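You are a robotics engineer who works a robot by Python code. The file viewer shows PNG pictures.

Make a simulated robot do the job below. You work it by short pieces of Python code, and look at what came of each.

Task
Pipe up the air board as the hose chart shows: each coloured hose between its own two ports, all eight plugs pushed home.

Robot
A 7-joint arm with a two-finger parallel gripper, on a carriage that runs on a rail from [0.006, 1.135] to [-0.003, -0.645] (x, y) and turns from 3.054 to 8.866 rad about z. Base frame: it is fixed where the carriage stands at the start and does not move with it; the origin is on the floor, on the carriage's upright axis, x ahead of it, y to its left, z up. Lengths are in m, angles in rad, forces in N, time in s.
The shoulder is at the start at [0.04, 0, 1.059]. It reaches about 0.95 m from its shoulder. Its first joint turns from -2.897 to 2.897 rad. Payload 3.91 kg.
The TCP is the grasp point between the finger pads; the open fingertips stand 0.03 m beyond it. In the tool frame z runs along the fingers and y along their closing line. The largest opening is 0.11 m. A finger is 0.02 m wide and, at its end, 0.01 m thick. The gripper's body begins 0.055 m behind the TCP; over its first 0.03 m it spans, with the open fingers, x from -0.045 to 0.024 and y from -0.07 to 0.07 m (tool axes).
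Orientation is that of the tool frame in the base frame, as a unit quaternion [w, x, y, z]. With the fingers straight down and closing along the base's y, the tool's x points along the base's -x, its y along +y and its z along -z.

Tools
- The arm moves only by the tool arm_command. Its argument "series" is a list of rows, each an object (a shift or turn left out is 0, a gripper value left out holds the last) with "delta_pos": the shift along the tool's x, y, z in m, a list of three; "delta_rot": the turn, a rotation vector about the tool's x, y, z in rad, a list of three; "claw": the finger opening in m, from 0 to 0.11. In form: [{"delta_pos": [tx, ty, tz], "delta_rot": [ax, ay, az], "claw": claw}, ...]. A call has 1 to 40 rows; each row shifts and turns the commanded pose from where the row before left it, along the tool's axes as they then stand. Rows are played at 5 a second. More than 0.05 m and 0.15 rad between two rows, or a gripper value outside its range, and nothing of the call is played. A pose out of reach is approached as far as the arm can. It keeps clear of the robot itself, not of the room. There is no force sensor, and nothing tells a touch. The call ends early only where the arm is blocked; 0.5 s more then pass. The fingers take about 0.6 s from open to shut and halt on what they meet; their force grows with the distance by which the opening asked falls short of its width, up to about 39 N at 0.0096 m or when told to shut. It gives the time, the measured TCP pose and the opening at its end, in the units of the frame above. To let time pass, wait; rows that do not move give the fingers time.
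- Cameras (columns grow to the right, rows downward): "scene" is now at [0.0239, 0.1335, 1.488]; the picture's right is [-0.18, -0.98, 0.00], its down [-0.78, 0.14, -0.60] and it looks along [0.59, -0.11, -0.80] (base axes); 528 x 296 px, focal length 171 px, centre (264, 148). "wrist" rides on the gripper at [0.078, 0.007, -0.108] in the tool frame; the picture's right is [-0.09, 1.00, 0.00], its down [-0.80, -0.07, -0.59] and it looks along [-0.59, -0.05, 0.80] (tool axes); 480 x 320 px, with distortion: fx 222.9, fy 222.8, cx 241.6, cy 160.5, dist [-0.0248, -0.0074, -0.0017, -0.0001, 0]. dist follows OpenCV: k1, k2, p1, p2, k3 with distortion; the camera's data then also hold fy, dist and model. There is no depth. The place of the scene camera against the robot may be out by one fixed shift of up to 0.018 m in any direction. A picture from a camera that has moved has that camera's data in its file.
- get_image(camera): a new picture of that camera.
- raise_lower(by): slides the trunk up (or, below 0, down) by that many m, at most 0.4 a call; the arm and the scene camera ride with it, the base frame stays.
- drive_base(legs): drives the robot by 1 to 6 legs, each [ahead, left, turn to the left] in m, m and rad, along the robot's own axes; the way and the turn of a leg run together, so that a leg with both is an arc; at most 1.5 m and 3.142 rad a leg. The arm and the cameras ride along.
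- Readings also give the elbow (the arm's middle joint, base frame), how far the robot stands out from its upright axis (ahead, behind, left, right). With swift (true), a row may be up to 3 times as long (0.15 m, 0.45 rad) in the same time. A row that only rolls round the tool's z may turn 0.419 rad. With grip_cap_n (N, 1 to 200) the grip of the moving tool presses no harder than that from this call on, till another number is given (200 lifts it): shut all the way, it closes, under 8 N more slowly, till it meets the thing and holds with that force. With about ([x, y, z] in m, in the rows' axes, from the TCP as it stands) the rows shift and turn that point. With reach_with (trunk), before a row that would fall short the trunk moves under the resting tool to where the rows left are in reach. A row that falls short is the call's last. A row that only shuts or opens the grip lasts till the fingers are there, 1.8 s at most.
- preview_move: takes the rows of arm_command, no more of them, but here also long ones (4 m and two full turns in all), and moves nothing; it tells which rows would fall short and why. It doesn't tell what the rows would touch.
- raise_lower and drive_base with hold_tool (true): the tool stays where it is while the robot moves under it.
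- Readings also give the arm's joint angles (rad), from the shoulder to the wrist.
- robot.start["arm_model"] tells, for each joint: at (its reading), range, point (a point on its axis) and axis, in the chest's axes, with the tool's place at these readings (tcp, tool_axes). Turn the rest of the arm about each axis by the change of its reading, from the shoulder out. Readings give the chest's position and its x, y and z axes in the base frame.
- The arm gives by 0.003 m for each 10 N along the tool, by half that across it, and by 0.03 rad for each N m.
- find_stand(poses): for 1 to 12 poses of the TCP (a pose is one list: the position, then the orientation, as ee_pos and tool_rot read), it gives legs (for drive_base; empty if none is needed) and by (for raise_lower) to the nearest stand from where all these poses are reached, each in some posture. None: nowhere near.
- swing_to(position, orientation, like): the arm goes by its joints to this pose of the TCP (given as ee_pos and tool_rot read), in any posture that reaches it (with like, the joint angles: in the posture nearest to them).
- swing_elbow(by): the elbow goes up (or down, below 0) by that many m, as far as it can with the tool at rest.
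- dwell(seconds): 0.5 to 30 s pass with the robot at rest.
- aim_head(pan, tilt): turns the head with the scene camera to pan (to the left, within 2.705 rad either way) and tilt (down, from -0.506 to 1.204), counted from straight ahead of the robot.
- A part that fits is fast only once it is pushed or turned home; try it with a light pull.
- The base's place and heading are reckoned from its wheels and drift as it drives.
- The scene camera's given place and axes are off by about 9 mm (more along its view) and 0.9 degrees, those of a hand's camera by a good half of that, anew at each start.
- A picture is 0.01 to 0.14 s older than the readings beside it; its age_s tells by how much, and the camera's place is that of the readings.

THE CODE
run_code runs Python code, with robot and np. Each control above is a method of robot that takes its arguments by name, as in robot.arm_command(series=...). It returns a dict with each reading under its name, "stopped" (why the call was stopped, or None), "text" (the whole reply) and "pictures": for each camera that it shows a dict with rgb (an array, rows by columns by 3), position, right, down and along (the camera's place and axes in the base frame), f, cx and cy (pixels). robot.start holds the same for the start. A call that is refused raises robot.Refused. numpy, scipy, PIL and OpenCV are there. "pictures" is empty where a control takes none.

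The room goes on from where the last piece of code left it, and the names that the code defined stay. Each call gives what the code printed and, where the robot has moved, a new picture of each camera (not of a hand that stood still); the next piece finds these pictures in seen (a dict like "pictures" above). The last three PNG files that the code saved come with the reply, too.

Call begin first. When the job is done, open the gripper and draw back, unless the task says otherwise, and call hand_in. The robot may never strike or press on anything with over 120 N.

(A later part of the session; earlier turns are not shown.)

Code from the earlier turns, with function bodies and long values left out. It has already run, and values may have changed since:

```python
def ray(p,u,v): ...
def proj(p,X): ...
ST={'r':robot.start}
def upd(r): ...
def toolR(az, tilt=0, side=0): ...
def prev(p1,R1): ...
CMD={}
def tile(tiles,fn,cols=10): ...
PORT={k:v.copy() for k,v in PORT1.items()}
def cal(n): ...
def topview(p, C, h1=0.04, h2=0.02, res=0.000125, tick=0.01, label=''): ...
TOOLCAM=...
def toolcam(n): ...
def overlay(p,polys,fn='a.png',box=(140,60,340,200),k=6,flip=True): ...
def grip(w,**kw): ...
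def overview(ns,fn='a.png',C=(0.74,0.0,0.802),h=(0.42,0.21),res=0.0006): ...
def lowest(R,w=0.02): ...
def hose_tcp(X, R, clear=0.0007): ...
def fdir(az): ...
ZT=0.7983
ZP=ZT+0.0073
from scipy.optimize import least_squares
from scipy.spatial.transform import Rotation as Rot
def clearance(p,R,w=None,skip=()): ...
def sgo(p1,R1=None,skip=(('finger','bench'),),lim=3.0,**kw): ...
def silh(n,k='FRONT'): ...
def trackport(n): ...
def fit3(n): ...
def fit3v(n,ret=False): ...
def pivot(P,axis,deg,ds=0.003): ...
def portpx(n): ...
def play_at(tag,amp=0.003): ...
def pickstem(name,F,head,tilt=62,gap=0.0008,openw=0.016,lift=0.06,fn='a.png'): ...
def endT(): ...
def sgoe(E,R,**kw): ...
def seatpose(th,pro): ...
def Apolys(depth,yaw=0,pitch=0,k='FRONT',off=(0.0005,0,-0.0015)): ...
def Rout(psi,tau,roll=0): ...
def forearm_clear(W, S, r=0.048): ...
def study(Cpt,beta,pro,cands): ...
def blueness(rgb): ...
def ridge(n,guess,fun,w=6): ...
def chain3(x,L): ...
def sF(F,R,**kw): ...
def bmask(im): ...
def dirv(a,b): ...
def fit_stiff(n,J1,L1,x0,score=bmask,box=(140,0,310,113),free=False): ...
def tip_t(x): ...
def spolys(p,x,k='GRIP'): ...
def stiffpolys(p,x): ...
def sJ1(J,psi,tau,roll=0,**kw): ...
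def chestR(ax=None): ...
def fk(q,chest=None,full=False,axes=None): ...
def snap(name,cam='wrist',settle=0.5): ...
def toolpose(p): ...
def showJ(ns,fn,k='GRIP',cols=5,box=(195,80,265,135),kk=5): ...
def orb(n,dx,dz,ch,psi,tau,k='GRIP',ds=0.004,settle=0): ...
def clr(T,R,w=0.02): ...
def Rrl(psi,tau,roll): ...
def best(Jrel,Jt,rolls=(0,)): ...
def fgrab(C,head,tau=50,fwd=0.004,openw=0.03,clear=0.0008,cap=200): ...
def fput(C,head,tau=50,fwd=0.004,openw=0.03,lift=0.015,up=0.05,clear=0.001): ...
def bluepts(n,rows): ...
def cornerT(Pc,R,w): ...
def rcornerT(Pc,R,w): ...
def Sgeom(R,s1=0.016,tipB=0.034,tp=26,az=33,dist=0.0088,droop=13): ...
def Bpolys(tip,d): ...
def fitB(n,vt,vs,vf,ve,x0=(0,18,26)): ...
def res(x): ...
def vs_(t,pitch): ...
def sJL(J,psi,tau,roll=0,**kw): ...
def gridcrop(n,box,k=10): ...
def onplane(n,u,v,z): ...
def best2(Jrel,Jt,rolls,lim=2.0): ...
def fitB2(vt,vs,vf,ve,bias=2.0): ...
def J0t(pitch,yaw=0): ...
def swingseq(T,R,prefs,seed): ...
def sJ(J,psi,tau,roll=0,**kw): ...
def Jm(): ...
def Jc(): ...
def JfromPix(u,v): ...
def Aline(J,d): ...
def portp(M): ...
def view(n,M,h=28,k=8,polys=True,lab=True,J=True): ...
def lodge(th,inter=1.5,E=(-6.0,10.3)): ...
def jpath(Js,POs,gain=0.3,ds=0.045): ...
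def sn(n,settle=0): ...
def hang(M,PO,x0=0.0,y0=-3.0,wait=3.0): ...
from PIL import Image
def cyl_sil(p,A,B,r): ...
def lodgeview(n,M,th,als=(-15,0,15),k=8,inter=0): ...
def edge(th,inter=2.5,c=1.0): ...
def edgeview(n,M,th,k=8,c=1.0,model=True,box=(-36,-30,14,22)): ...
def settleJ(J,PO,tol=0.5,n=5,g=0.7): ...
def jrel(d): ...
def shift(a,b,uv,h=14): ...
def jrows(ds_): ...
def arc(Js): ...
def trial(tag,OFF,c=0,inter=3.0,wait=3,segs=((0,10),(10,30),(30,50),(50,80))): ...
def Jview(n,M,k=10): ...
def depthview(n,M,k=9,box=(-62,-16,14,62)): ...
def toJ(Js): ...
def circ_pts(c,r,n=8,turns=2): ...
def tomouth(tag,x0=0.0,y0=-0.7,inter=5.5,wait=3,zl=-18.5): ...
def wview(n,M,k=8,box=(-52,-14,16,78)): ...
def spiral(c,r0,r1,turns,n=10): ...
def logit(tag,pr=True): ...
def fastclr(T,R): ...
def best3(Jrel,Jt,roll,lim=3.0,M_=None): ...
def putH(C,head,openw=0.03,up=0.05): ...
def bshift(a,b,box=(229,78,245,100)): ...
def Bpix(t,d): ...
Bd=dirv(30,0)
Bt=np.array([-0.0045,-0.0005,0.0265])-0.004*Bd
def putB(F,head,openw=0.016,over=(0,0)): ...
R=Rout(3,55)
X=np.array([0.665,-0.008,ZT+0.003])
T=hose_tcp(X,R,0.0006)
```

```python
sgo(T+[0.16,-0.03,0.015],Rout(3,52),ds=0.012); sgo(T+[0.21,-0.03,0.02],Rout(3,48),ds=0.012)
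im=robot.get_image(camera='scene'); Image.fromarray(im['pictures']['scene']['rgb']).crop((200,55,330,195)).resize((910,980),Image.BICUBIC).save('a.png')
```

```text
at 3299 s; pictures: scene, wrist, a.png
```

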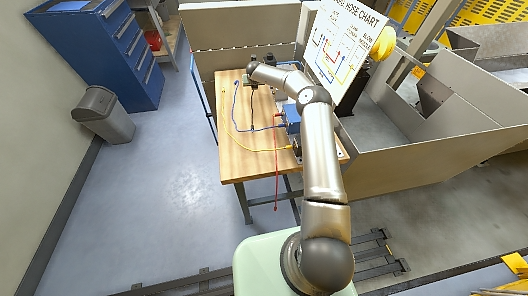

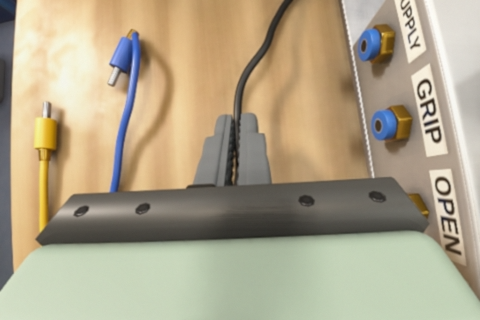

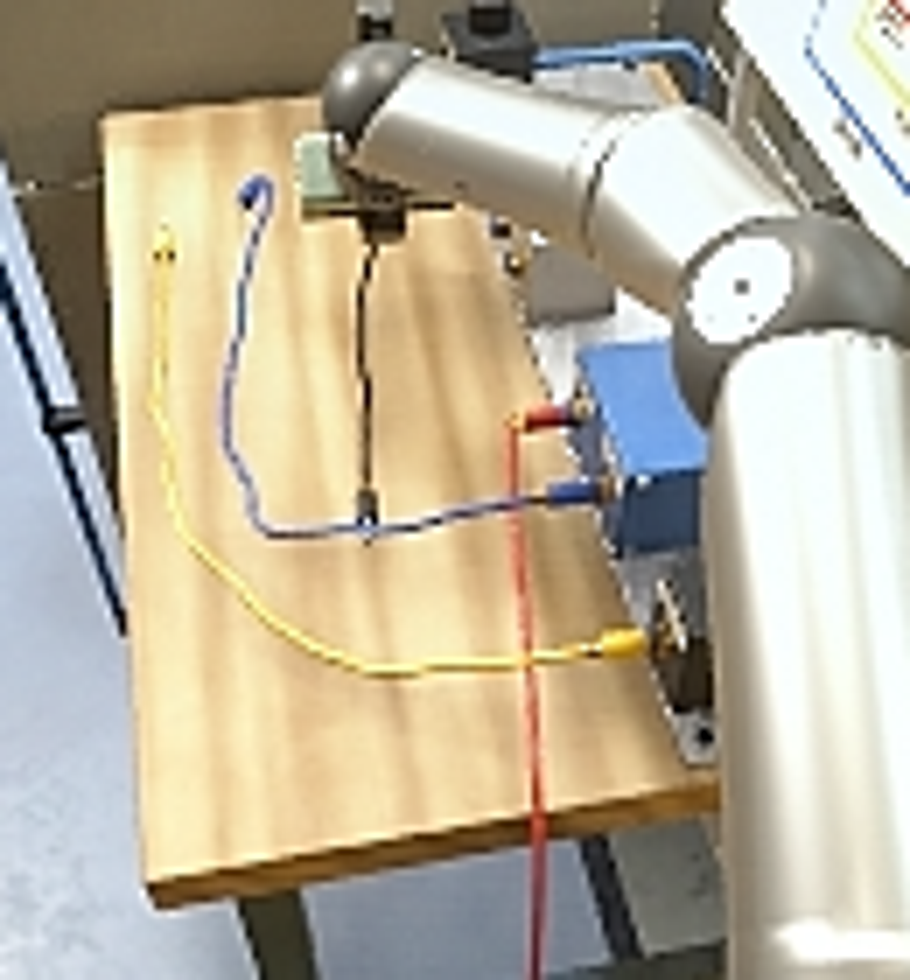

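```python
print(prev(T+[0.20,-0.01,0.15],Rout(3,48)))
sgo(T+[0.20,-0.015,0.12],Rout(3,48),ds=0.015)
print(prev([0.72,0.02,1.08],Rout(0,90)))
```

```text
every row is in reach
would fall short: row 3 (row 3: the arm is stretched; short by 0.038 m and 0.14 rad; the last pose is in reach with the trunk moved by 0.05 m; with reach_with the robot looks for a place from which the rows are in reach)
at 3302 s; pictures: scene, wrist
```

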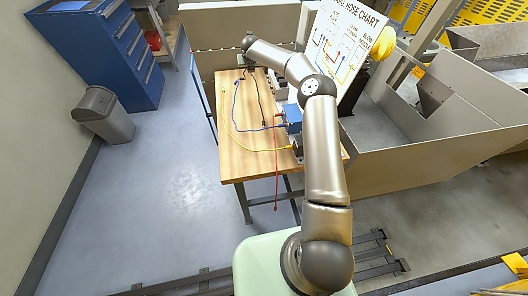

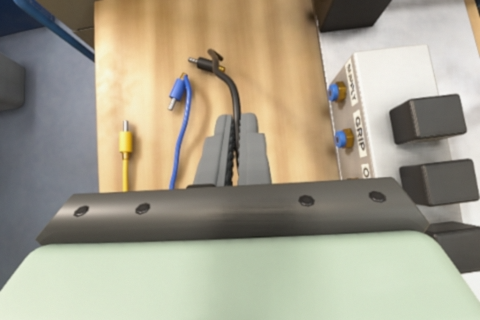

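```python
for P,R in (([0.80,0.0,1.06],Rout(0,55)),([0.67,0.04,1.11],Rout(0,85))): print(prev(P,R))
sgo([0.80,0.0,1.06],Rout(0,55),ds=0.015); sgo([0.68,0.04,1.11],Rout(0,85),ds=0.012); print(ST['r']['joint angles'])
im=robot.get_image(camera='scene'); Image.fromarray(im['pictures']['scene']['rgb']).crop((200,35,330,195)).resize((780,960),Image.BICUBIC).save('a.png')
```

```text
every row is in reach
every row is in reach
[0.178, 0.894, 1.14, 0.663, 2.271, -1.785, 0.431]
at 3310 s; pictures: scene, wrist, a.png
```

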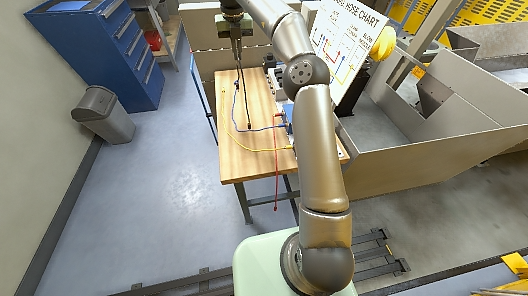

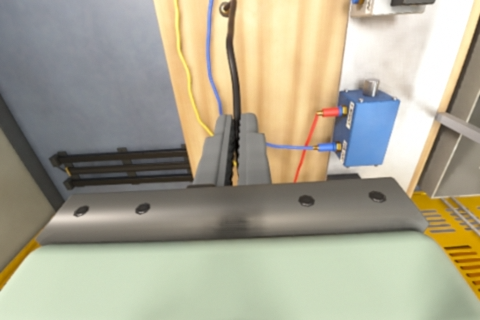

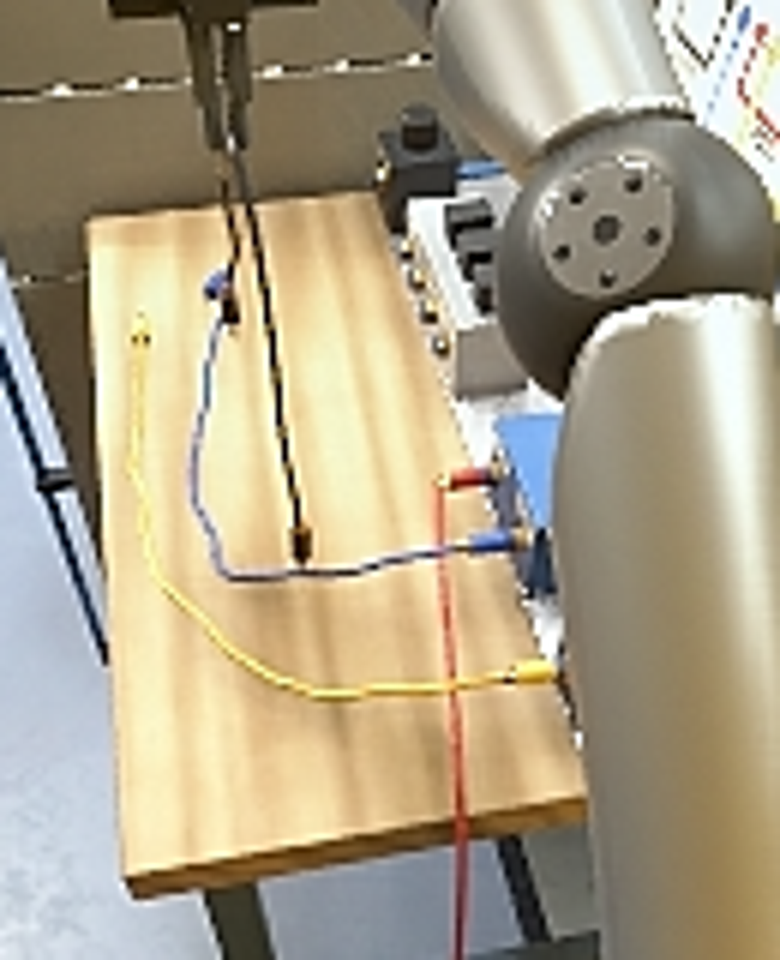

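```python
P=np.array([0.68,0.04,1.11]); sgo(P,Rout(0,90))
for s in (1,-1):
    R0=CMD['R']; rows=[{'delta_rot':[0,0,s*np.pi/16]}]*16; print(s,robot.preview_move(series=rows)['text'])
```

```text
1 would fall short: row 15, 16 (row 15: joint 5, 7 at its end (1 is at the shoulder); short by 0.001 m and 0.157 rad; another posture of the arm reaches the last pose; with reach_with the robot looks for a place from which the rows are in reach)
-1 every row is in reach
at 3314 s; pictures: scene, wrist
```

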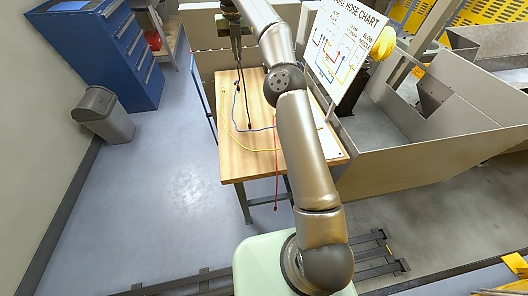

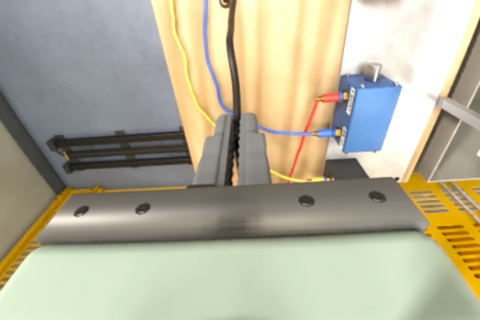

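```python
Rz=lambda a:Rot.from_rotvec([0,0,np.radians(a)]).as_matrix()
R0=Rout(0,90)
for a in (60,120,180): sgo(P,Rz(a)@R0,da=0.09)
print(ST['r']['joint angles']); print(CMD['R'].round(2))
R=toolR(0,20); print(prev([0.74,-0.01,1.05],R))
sgo([0.74,-0.01,1.05],R,ds=0.012); sgo([0.76,-0.02,0.96],R,ds=0.012)
def sc(fn='a.png',box=(200,45,330,185),k=6):
    im=robot.get_image(camera='scene'); Image.fromarray(im['pictures']['scene']['rgb']).crop(box).resize(((box[2]-box[0])*k,(box[3]-box[1])*k),Image.BICUBIC).save(fn)
sc()
```

```text
[0.056, 1.009, 1.311, 0.389, 2.03, -1.998, -2.784]
[[-1.  0. -0.]
 [ 0.  1. -0.]
 [ 0. -0. -1.]]
every row is in reach
at 3331 s; pictures: scene, wrist, a.png
```

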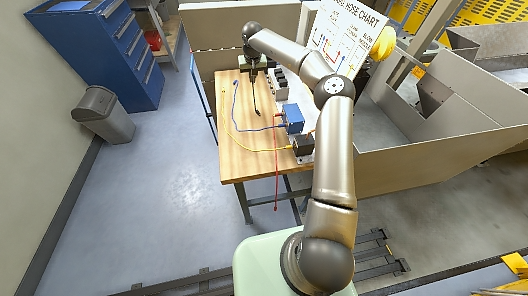

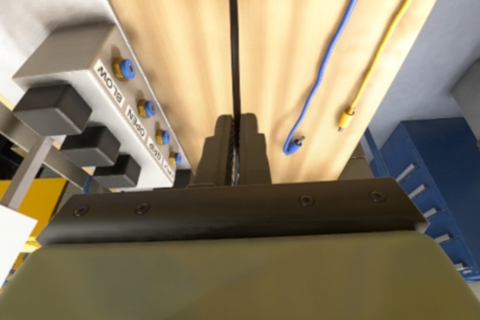

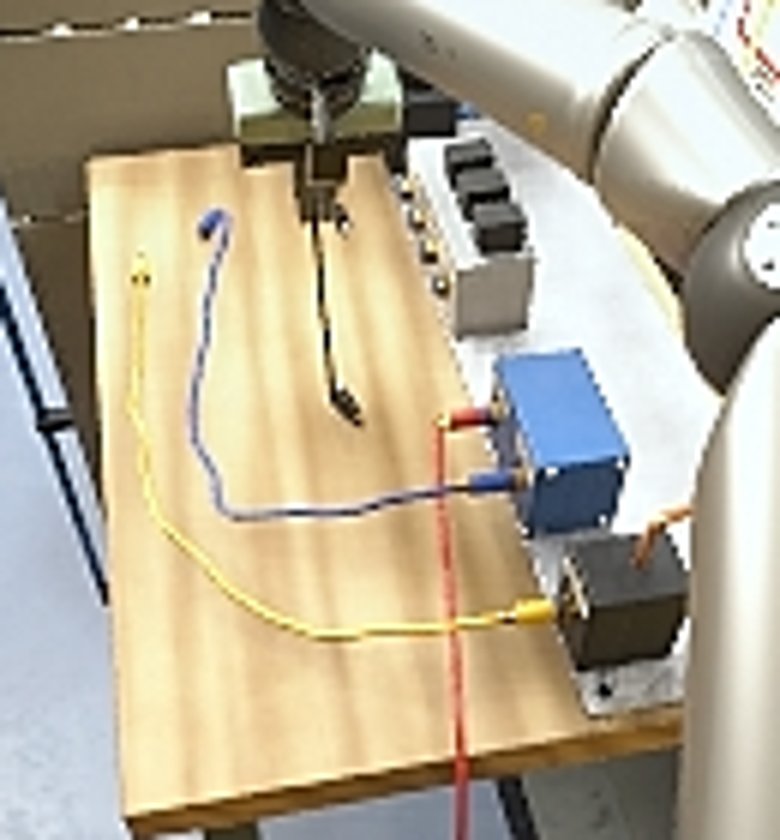

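```python
R=toolR(0,-5); sgo([0.725,0.0,0.90],R,ds=0.01); sgo([0.72,0.003,0.845],R,ds=0.006); sgo([0.72,0.003,0.834],R,ds=0.004); grip(0.03); sgo([0.70,0.003,0.98],toolR(0,0),ds=0.02)
for a in (120,60,0): sgo([0.68,0.0,0.99],Rz(a)@Rout(0,90),da=0.14)
sgo([0.82,0.0,0.96],Rout(0,55),ds=0.03); sgo([0.91,0.0,0.90],Rout(0,42),ds=0.03,claw=0.07); snap('b1'); print(ST['r']['joint angles'])
topview(cal('b1'),np.array([0.96,0.02,0.803]),0.09,0.07,0.0002,0.02).save('a.png')
```

```text
[0.136, 1.22, 0.752, 0.663, 2.053, -0.637, 0.513]
at 3351 s; pictures: scene, wrist, a.png
```

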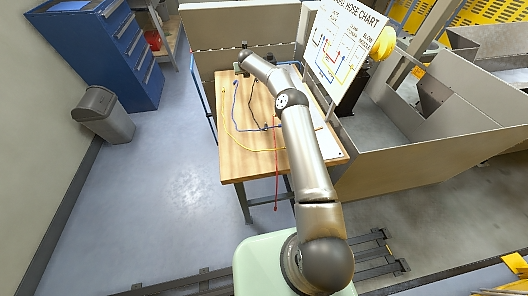

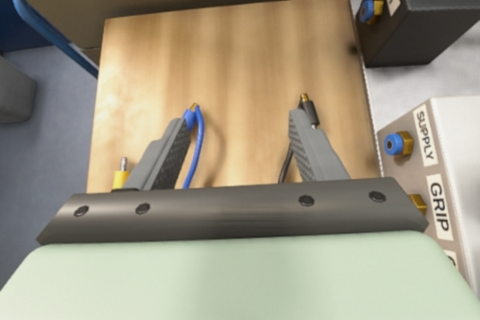

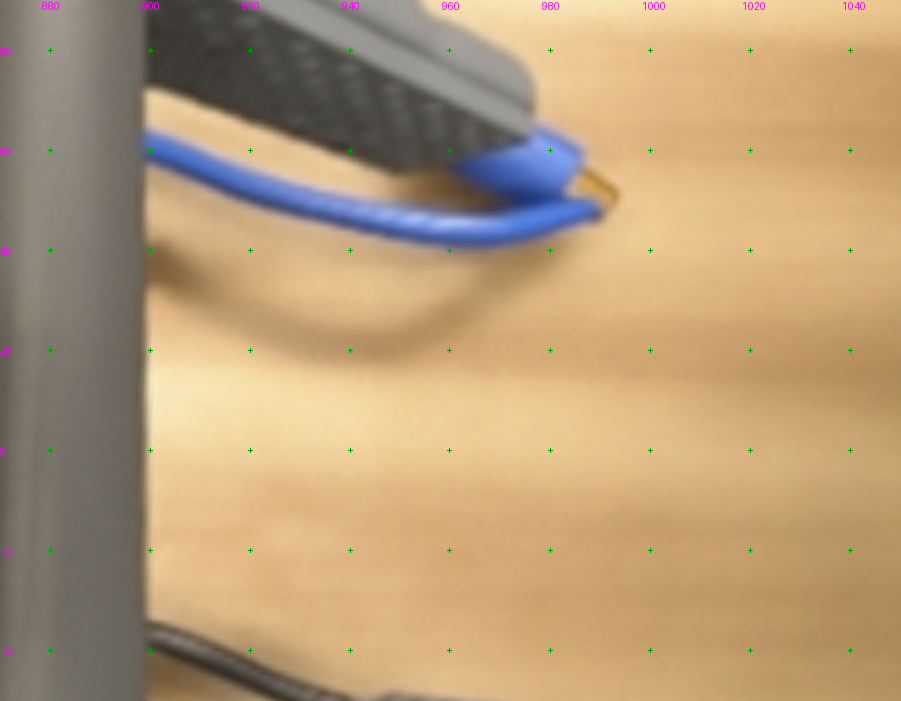

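```python
sgo([0.90,-0.04,0.93],Rout(0,42),ds=0.03,claw=0.11); snap('o4')
sgo([0.78,0.0,1.0],Rout(0,60),ds=0.03); snap('o3')
sgo([0.62,0.02,1.0],Rout(0,75),ds=0.03); snap('o2')
overview(['o2','o3','o4'])
```

```text
at 3356 s; pictures: scene, wrist, a.png
```

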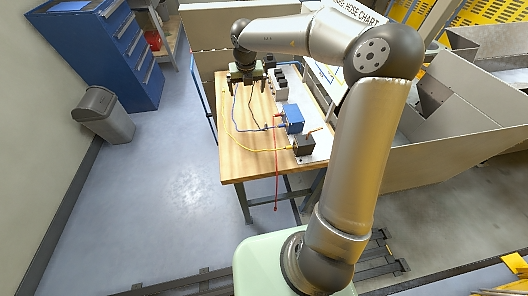

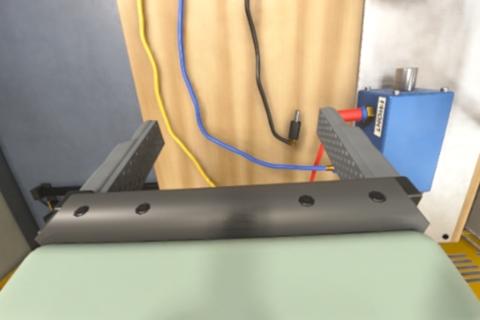

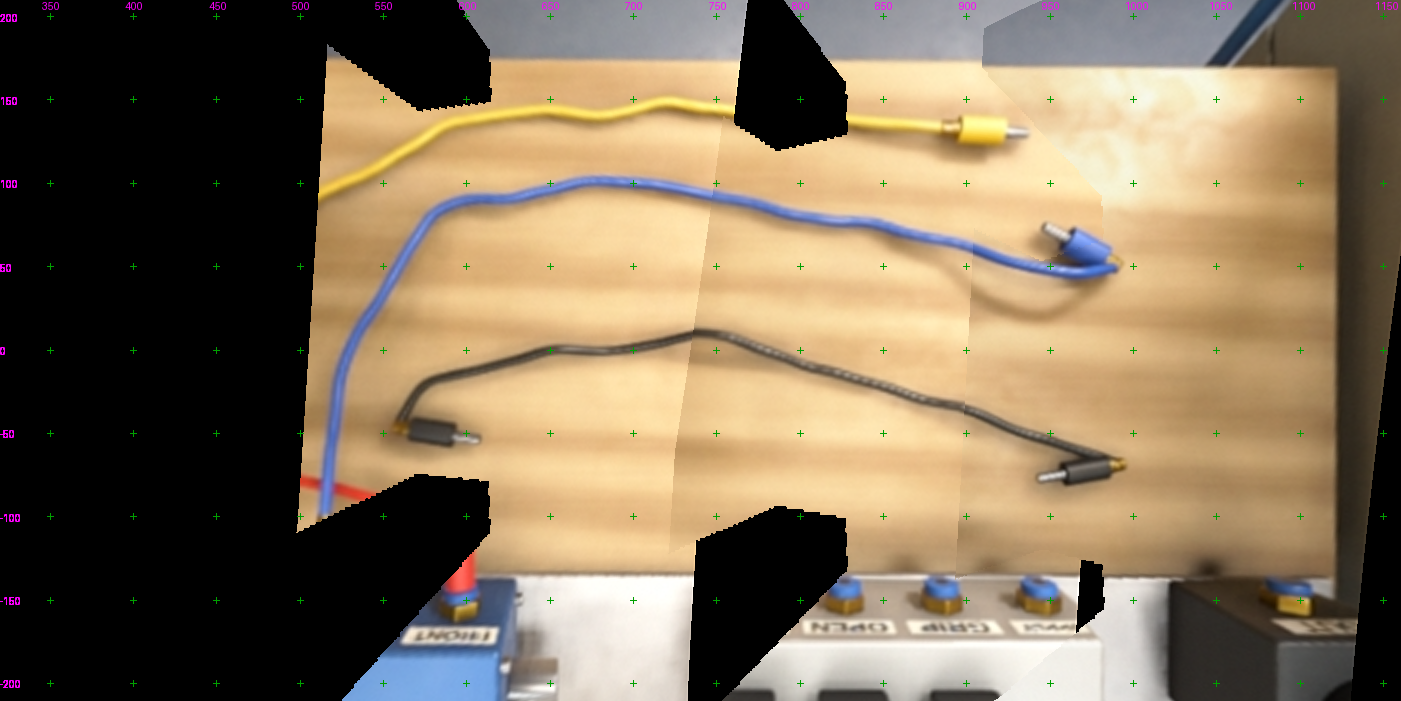

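```python
R=Rout(16,35); X=np.array([0.918,-0.042,ZT+0.003]); T=hose_tcp(X,R,0.0006)
sgo(T+[-0.01,0,0.05],R,ds=0.03,claw=0.024); snap('h0'); sgo(T+[0,0,0.006],R,ds=0.012); sgo(T,R,ds=0.003); snap('h1')
grip(0.0,grip_cap_n=20); print(ST['r']['grip_width'])
R2=Rout(6,35); sgo(T+[-0.01,0.0,0.075],R2,ds=0.012); upd(robot.dwell(seconds=2)); snap('h2')
tile([topview(cal('h0'),np.array([0.95,-0.05,0.803]),0.06,0.04,0.0002,0.02),gridcrop('h2',(200,30,280,140),5)],'a.png',2)
```

```text
0.0056
at 3368 s; pictures: scene, wrist, a.png
```

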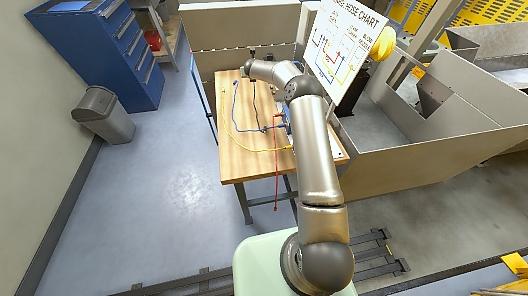

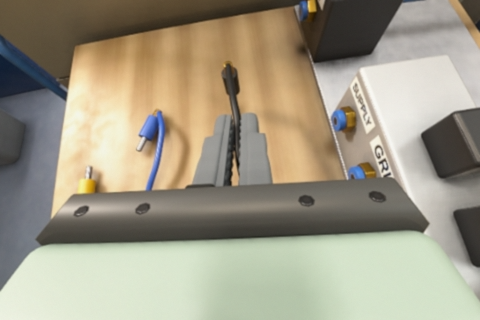

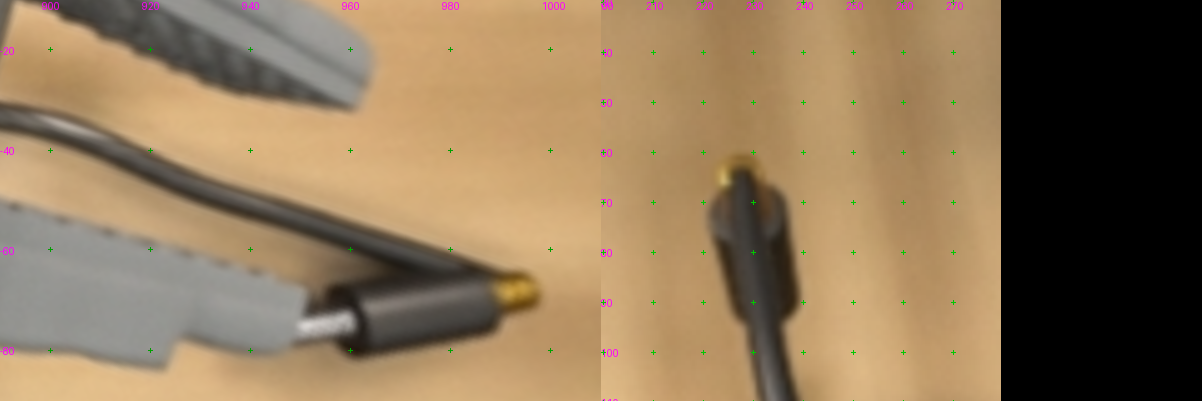

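```python
R2=Rout(8,35); T0=hose_tcp(np.array([0.905,0.02,ZT]),R2,0.0006)
sgo(T0+[0,0,0.075],R2,ds=0.012); upd(robot.dwell(seconds=1))
for dy,dz in ((0,0.052),(-0.008,0.046),(-0.022,0.036),(-0.036,0.022),(-0.046,0.008),(-0.048,0.0005)): sgo(T0+[0,dy,dz],R2,ds=0.006)
snap('h3'); grip(0.022); sgo(T0+[-0.005,-0.048,0.02],R2,ds=0.008); sgo([0.90,-0.02,0.90],Rout(5,42),ds=0.02,claw=0.09); snap('b1')
topview(cal('b1'),np.array([0.96,0.01,0.804]),0.08,0.07,0.0002,0.01).save('a.png')
```

```text
at 3382 s; pictures: scene, wrist, a.png
```

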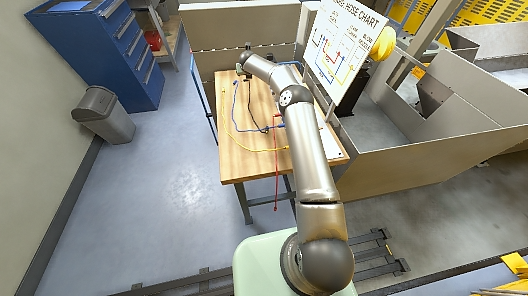

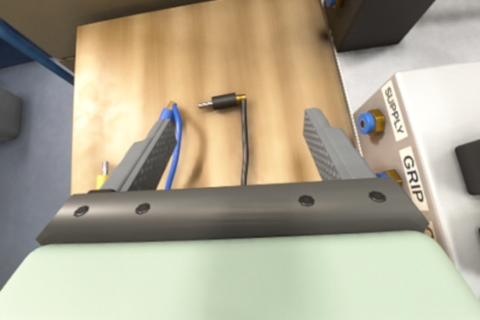

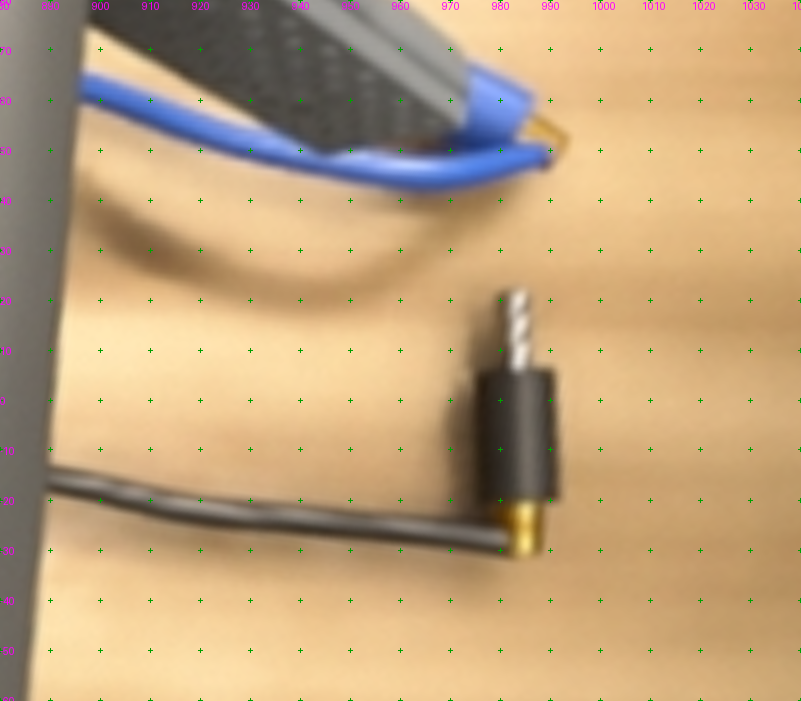

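```python
sgo([0.905,0.075,0.875],Rout(10,32),ds=0.02,claw=0.05); snap('b1')
topview(cal('b1'),np.array([0.965,0.062,ZP]),0.04,0.03,0.000125,0.01).save('a.png')
```

```text
at 3384 s; pictures: scene, wrist, a.png
```

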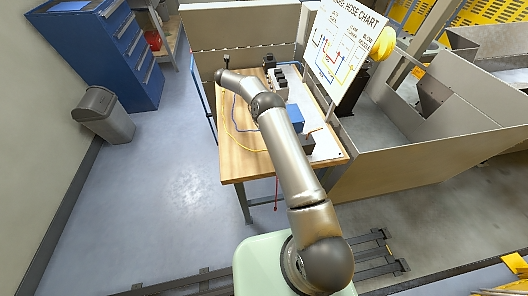

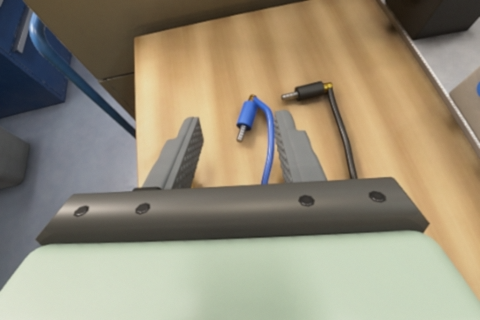

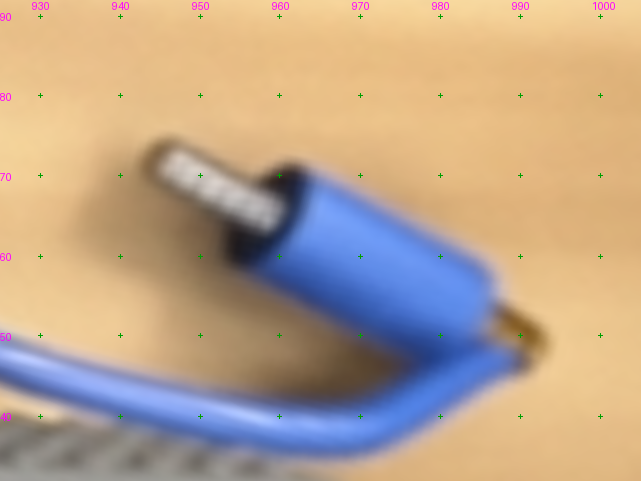

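```python
def pickB(name,F,hB,head,tau=28,lift=0.05):
    f=fdir(head); R=Rout(-head,tau); Cs=np.array([F[0],F[1],ZP])-0.007*fdir(hB); F2=Cs+0.007*f
    T=hose_tcp(F2-0.0085*f,R,0.0007); print(prev(T+0.002*f,R))
    sgo(T-f*0.008+[0,0,0.02],R,ds=0.015,claw=0.016); sgo(T-f*0.005+[0,0,0.003],R,ds=0.006); sgo(T-f*0.002,R,ds=0.003)
    grip(0.0085); sgo(T+f*0.0025,R,ds=0.002); snap(name+'a'); grip(0.0,grip_cap_n=200); print('w',ST['r']['grip_width']); 
    if lift: sgo(T+[0,0,lift],R,ds=0.015)
    snap(name+'c')
pickB('bs',[0.9585,0.065],-28,-16,lift=0.05)
R=Rout(4.5,28); sgo(hose_tcp(np.array([0.9335,-0.0245,ZT]),R,0.0007)+[0,0,0.04],R,ds=0.015); snap('bsd')
tile([gridcrop(n,(205,65,285,150),7) for n in ('bsc','bsd')],'a.png',2)
for ov in (8,10,12): print(ov,Bpix(np.array([-0.0025,-0.0005,0.03])-ov/1000*dirv(28,0),dirv(28,0)).round(1))
```

```text
every row is in reach
w 0.0042
8 [137.8 114.8  86.5  80.3]
10 [140.3 117.2  88.6  82.2]
12 [142.8 119.5  90.6  84.1]
at 3394 s; pictures: scene, wrist, a.png
```

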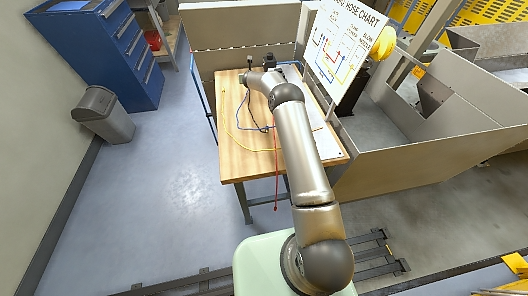

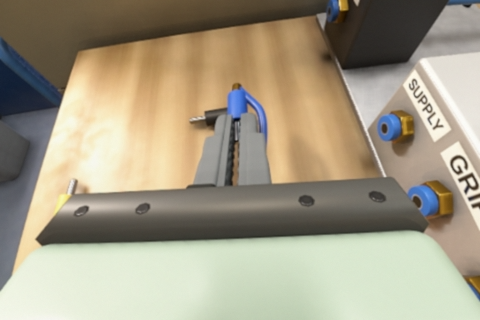

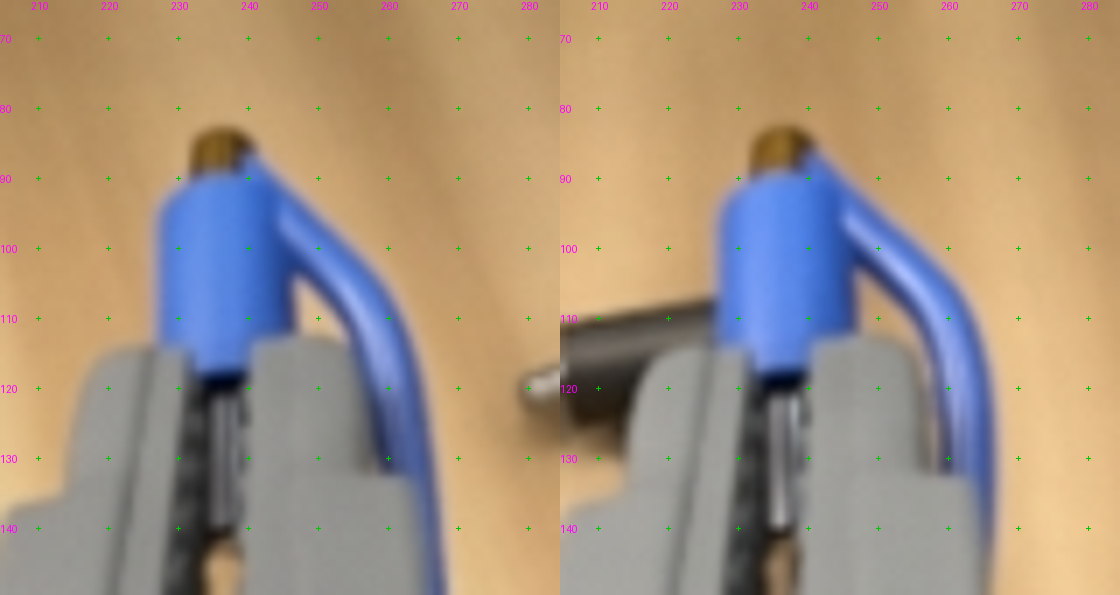

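```python
R=Rout(4.5,29); Xc=np.array([0.9332,-0.0240,ZT]); T=hose_tcp(Xc,R,0.0006); print(prev(T,R),clearance(T,R,0.009)[:3])
sgo(T+[0,0,0.02],R,ds=0.008); snap('s0'); sgo(T+[0,0,0.0095],R,ds=0.004); snap('s1')
ims=[]
for n in ('s0','s1'):
    p=cal(n); pl=[(np.array([[0.9845,-0.0275,0.8056],[0.9335,-0.0232,0.804],[0.89,-0.0155,0.803]]),(255,0,0))]
    ims.append(overlay(p,pl,None,box=(195,65,285,185),k=7,flip=False))
tile(ims,'a.png',2)
```

```text
every row is in reach [(0.6, 'finger', 'bench'), (11.2, 'body', 'bench'), (39.6, 'wrist', 'bench')]
at 3398 s; pictures: scene, wrist, a.png
```

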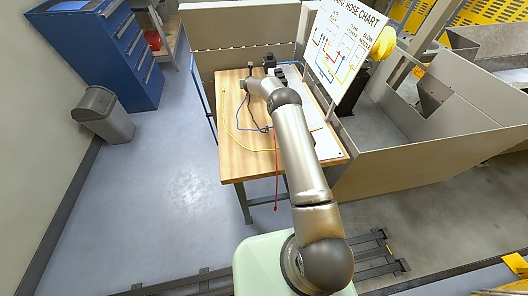

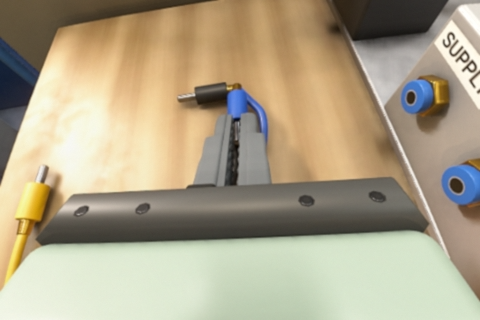

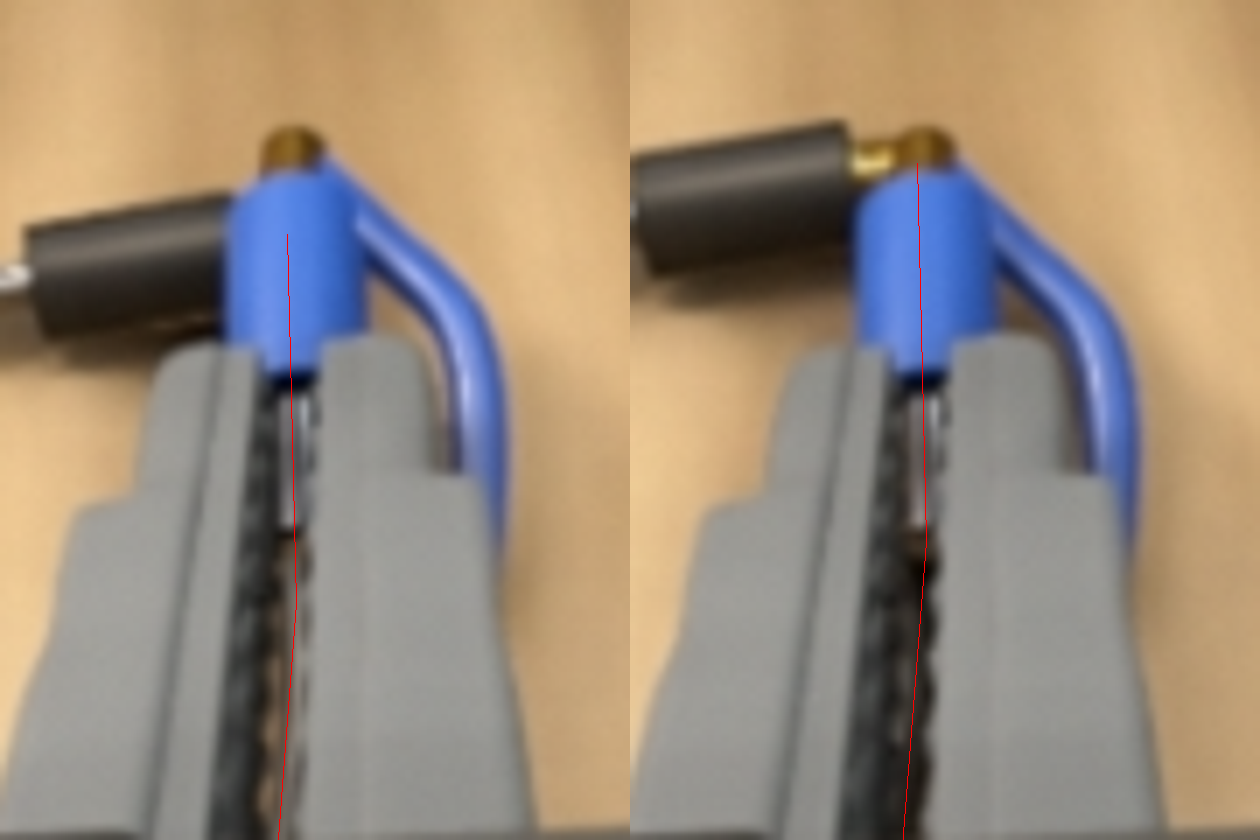

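```python
sgo(T+[0,0,0.008],R,ds=0.004); grip(0.008); snap('s2'); sgo(T,R,ds=0.003); snap('s3'); grip(0.0,grip_cap_n=200); snap('s4'); print(ST['r']['grip_width'])
tile([gridcrop(n,(195,70,280,160),6) for n in ('s2','s3','s4')],'a.png',3)
```

```text
0.005
at 3405 s; pictures: scene, wrist, a.png
```

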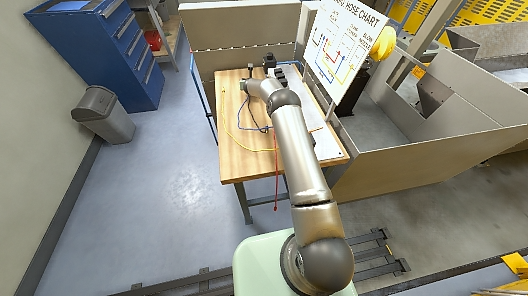

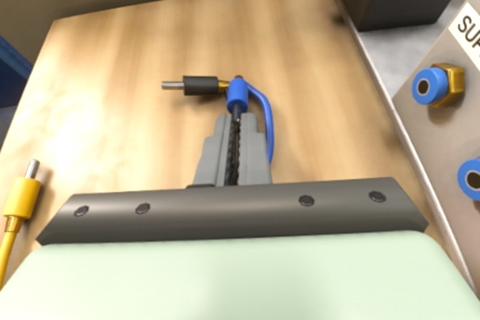

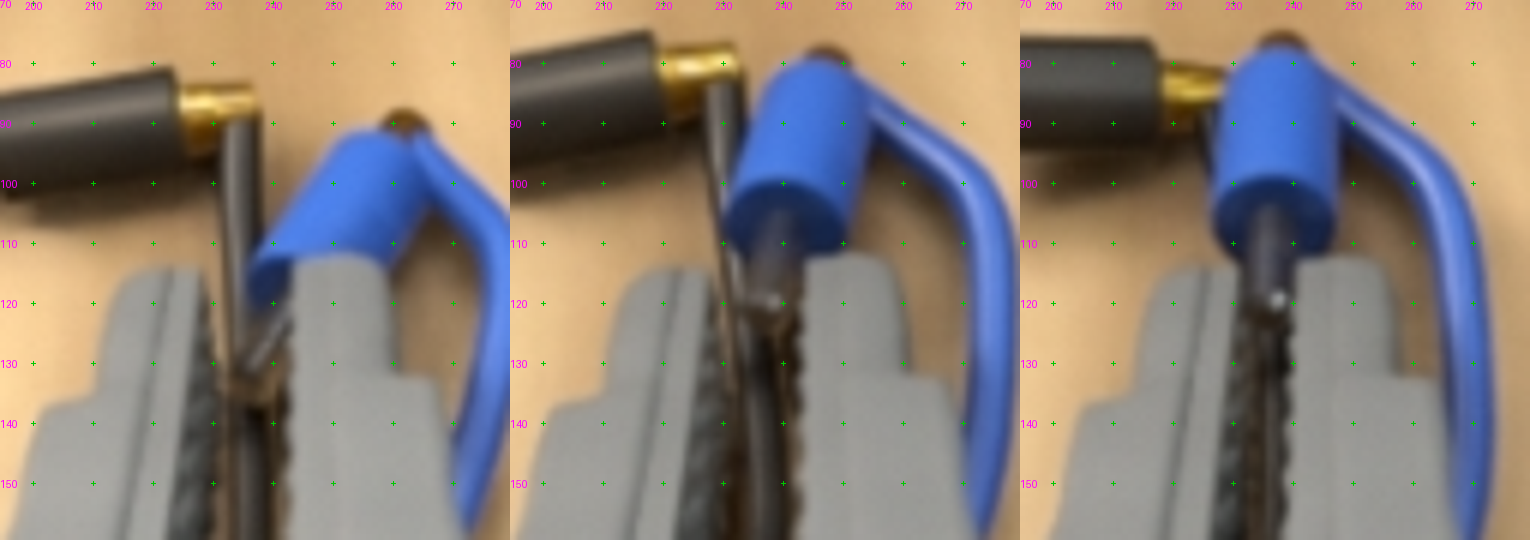

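```python
sgo(T+[0,0,0.02],R,ds=0.005); snap('s5'); sgo(T+[0,0,0.075],R,ds=0.01); upd(robot.dwell(seconds=1.5)); snap('s6')
tile([gridcrop(n,(205,65,280,140),10) for n in ('s5','s6')],'a.png',2); print(ST['r']['grip_width'])
```

```text
0.005
at 3415 s; pictures: scene, wrist, a.png
```

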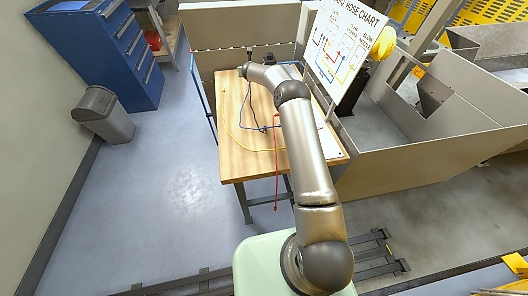

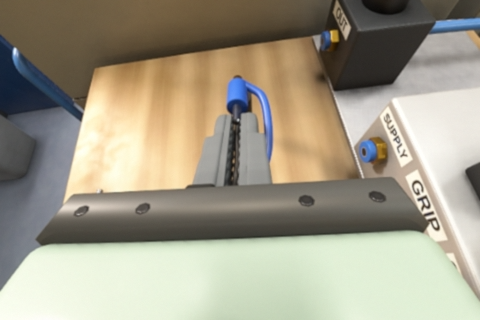

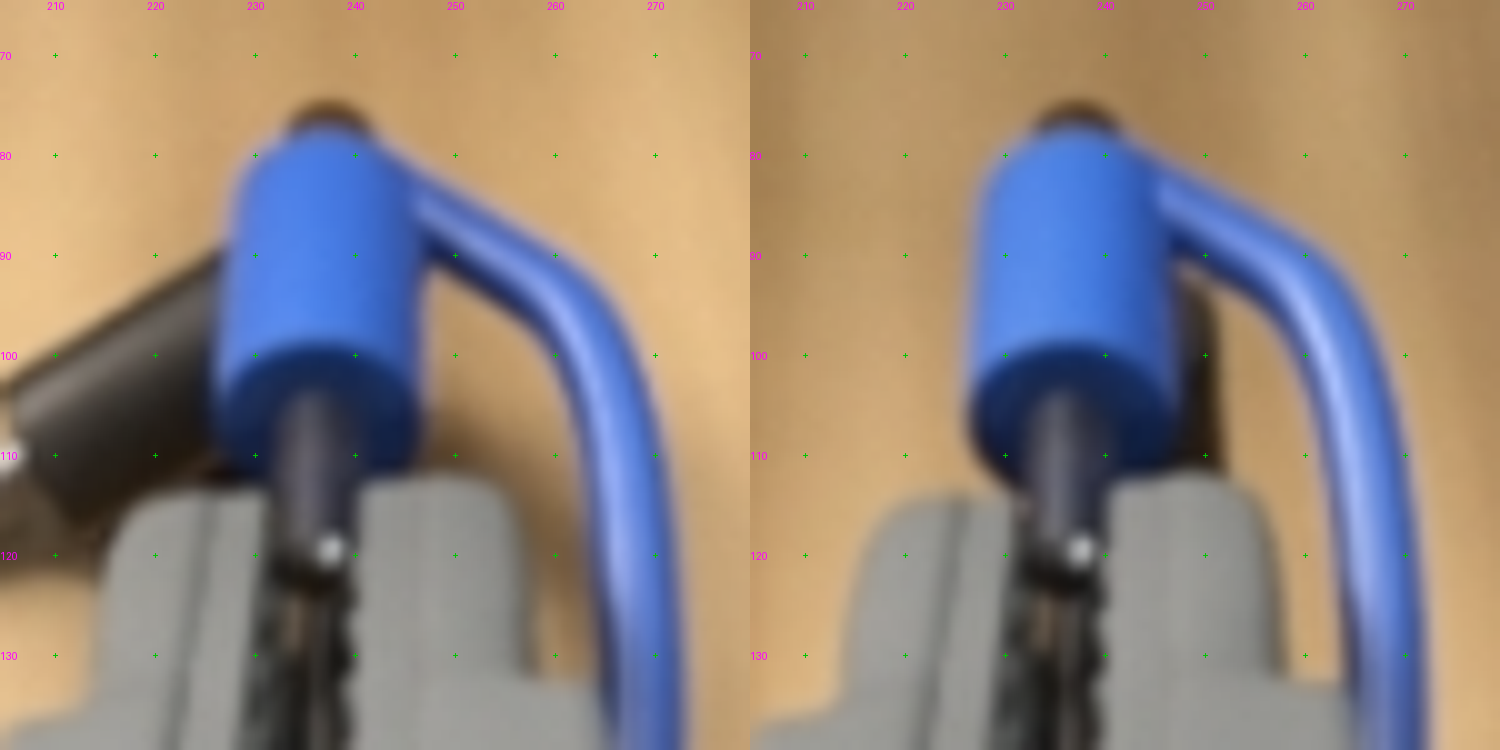

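```python
def Bfeat(x,y0=-0.5):
    d=dirv(x[2],0); t=np.array([x[0],y0,x[1]])/1000; nn=np.array([d[2],0,-d[0]]); ey=np.array([0,1.,0])
    P=[t,t+d*0.016+nn*0.00735,t+d*0.042+nn*0.00735,t+d*0.0525+nn*0.0033,t+d*0.016+ey*0.00735,t+d*0.016-ey*0.00735]
    uv=proj(TOOLCAM,np.array(P)); return np.r_[uv[:4,1],uv[4,0]-uv[5,0],(uv[4,1]+uv[5,1])/2]
print('known',Bfeat([-2.5-10.5*0.469,30-10.5*0.883,28]).round(1))
def fitB3(obs,w=(0.5,0.3,0.3,0.3,0.3,0.7),x0=(0,27,15)):
    r=least_squares(lambda x:(Bfeat(x)-np.array(obs))/np.array(w),x0); x=r.x; d=dirv(x[2],0); t=np.array([x[0],-0.5,x[1]])/1000
    print('tip',x[:2].round(1),'pitch',x[2].round(1),'res',r.fun.round(1),'sd',np.sqrt(np.diag(np.linalg.inv(r.jac.T@r.jac))).round(1),'end',((t+0.0525*d)*1000).round(1)); return t,d
Bt,Bd=fitB3([120,98.7,77.3,74.8,20.8,106.5])
tile([overlay(toolcam('s6'),Bpolys(Bt,Bd),None,box=(205,65,280,145),k=10,flip=False),overlay(toolcam('bsd'),Bpolys(np.array([-0.0025,-0.0005,0.03])-0.0105*dirv(28,0),dirv(28,0)),None,box=(205,65,280,145),k=10,flip=False)],'a.png',2)
```

```text
known [143.1 117.7  89.1  82.5  20.3 123.8]
tip [ 6.1 26.6] pitch 15.1 res [ 3.  -2.4  0.4  0.2 -1.7  0. ] sd [0.9 2.1 0.6] end [19.8 -0.5 77.3]
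at 3415 s; pictures: a.png
```

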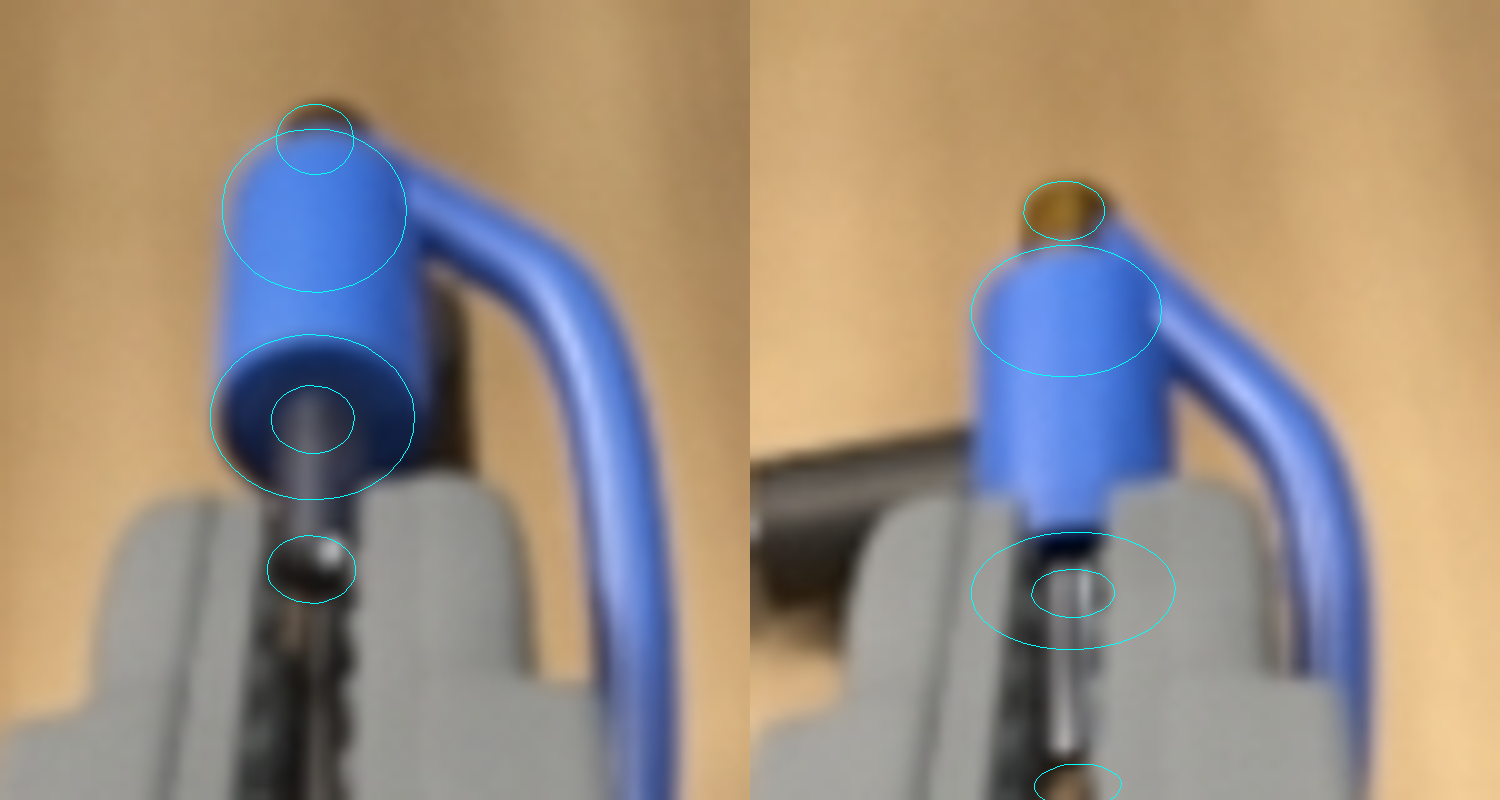

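```python
o,r_=ray(TOOLCAM,237,78.7); EB=o+r_*(0.0755-o[2])/r_[2]; print(EB)
Mb=PORT['BLOW']; R=Rout(72,17); u=R@dirv(17,0); print(u.round(2))
for g in (0.05,0.012,-0.008):
    T=Mb-g*u-R@EB; print(g,clearance(T,R)[:2],prev(T,R)[:80])
sgo(Mb-0.05*u-R@EB+[0.04,0,0.03],Rout(50,20),ds=0.015,da=0.08); sgo(Mb-0.04*u-R@EB+[0,0,0.01],R,ds=0.012,da=0.08); sgo(Mb-0.012*u-R@EB,R,ds=0.006); snap('t0')
p=cal('t0'); overlay(p,portp(Mb)[:2]+[(np.array([p['t']+p['Rt']@EB,Mb]),(255,0,0))],'a.png',box=(195,45,285,135),k=10,flip=False); print(ST['r']['joint angles'])
```

```text
[0.0201 0.0004 0.0755]
[ 0.31 -0.95  0.  ]
0.05 [(27.8, 'body', 'bench'), (36.4, 'finger', 'bench')] every row is in reach
0.012 [(27.8, 'body', 'bench'), (36.4, 'finger', 'bench')] every row is in reach
-0.008 [(27.8, 'body', 'bench'), (35.6, 'finger', 'cBLOW')] every row is in reach
[-0.274, 1.127, 0.086, 1.054, 1.747, -1.442, 2.169]
at 3425 s; pictures: scene, wrist, a.png
```

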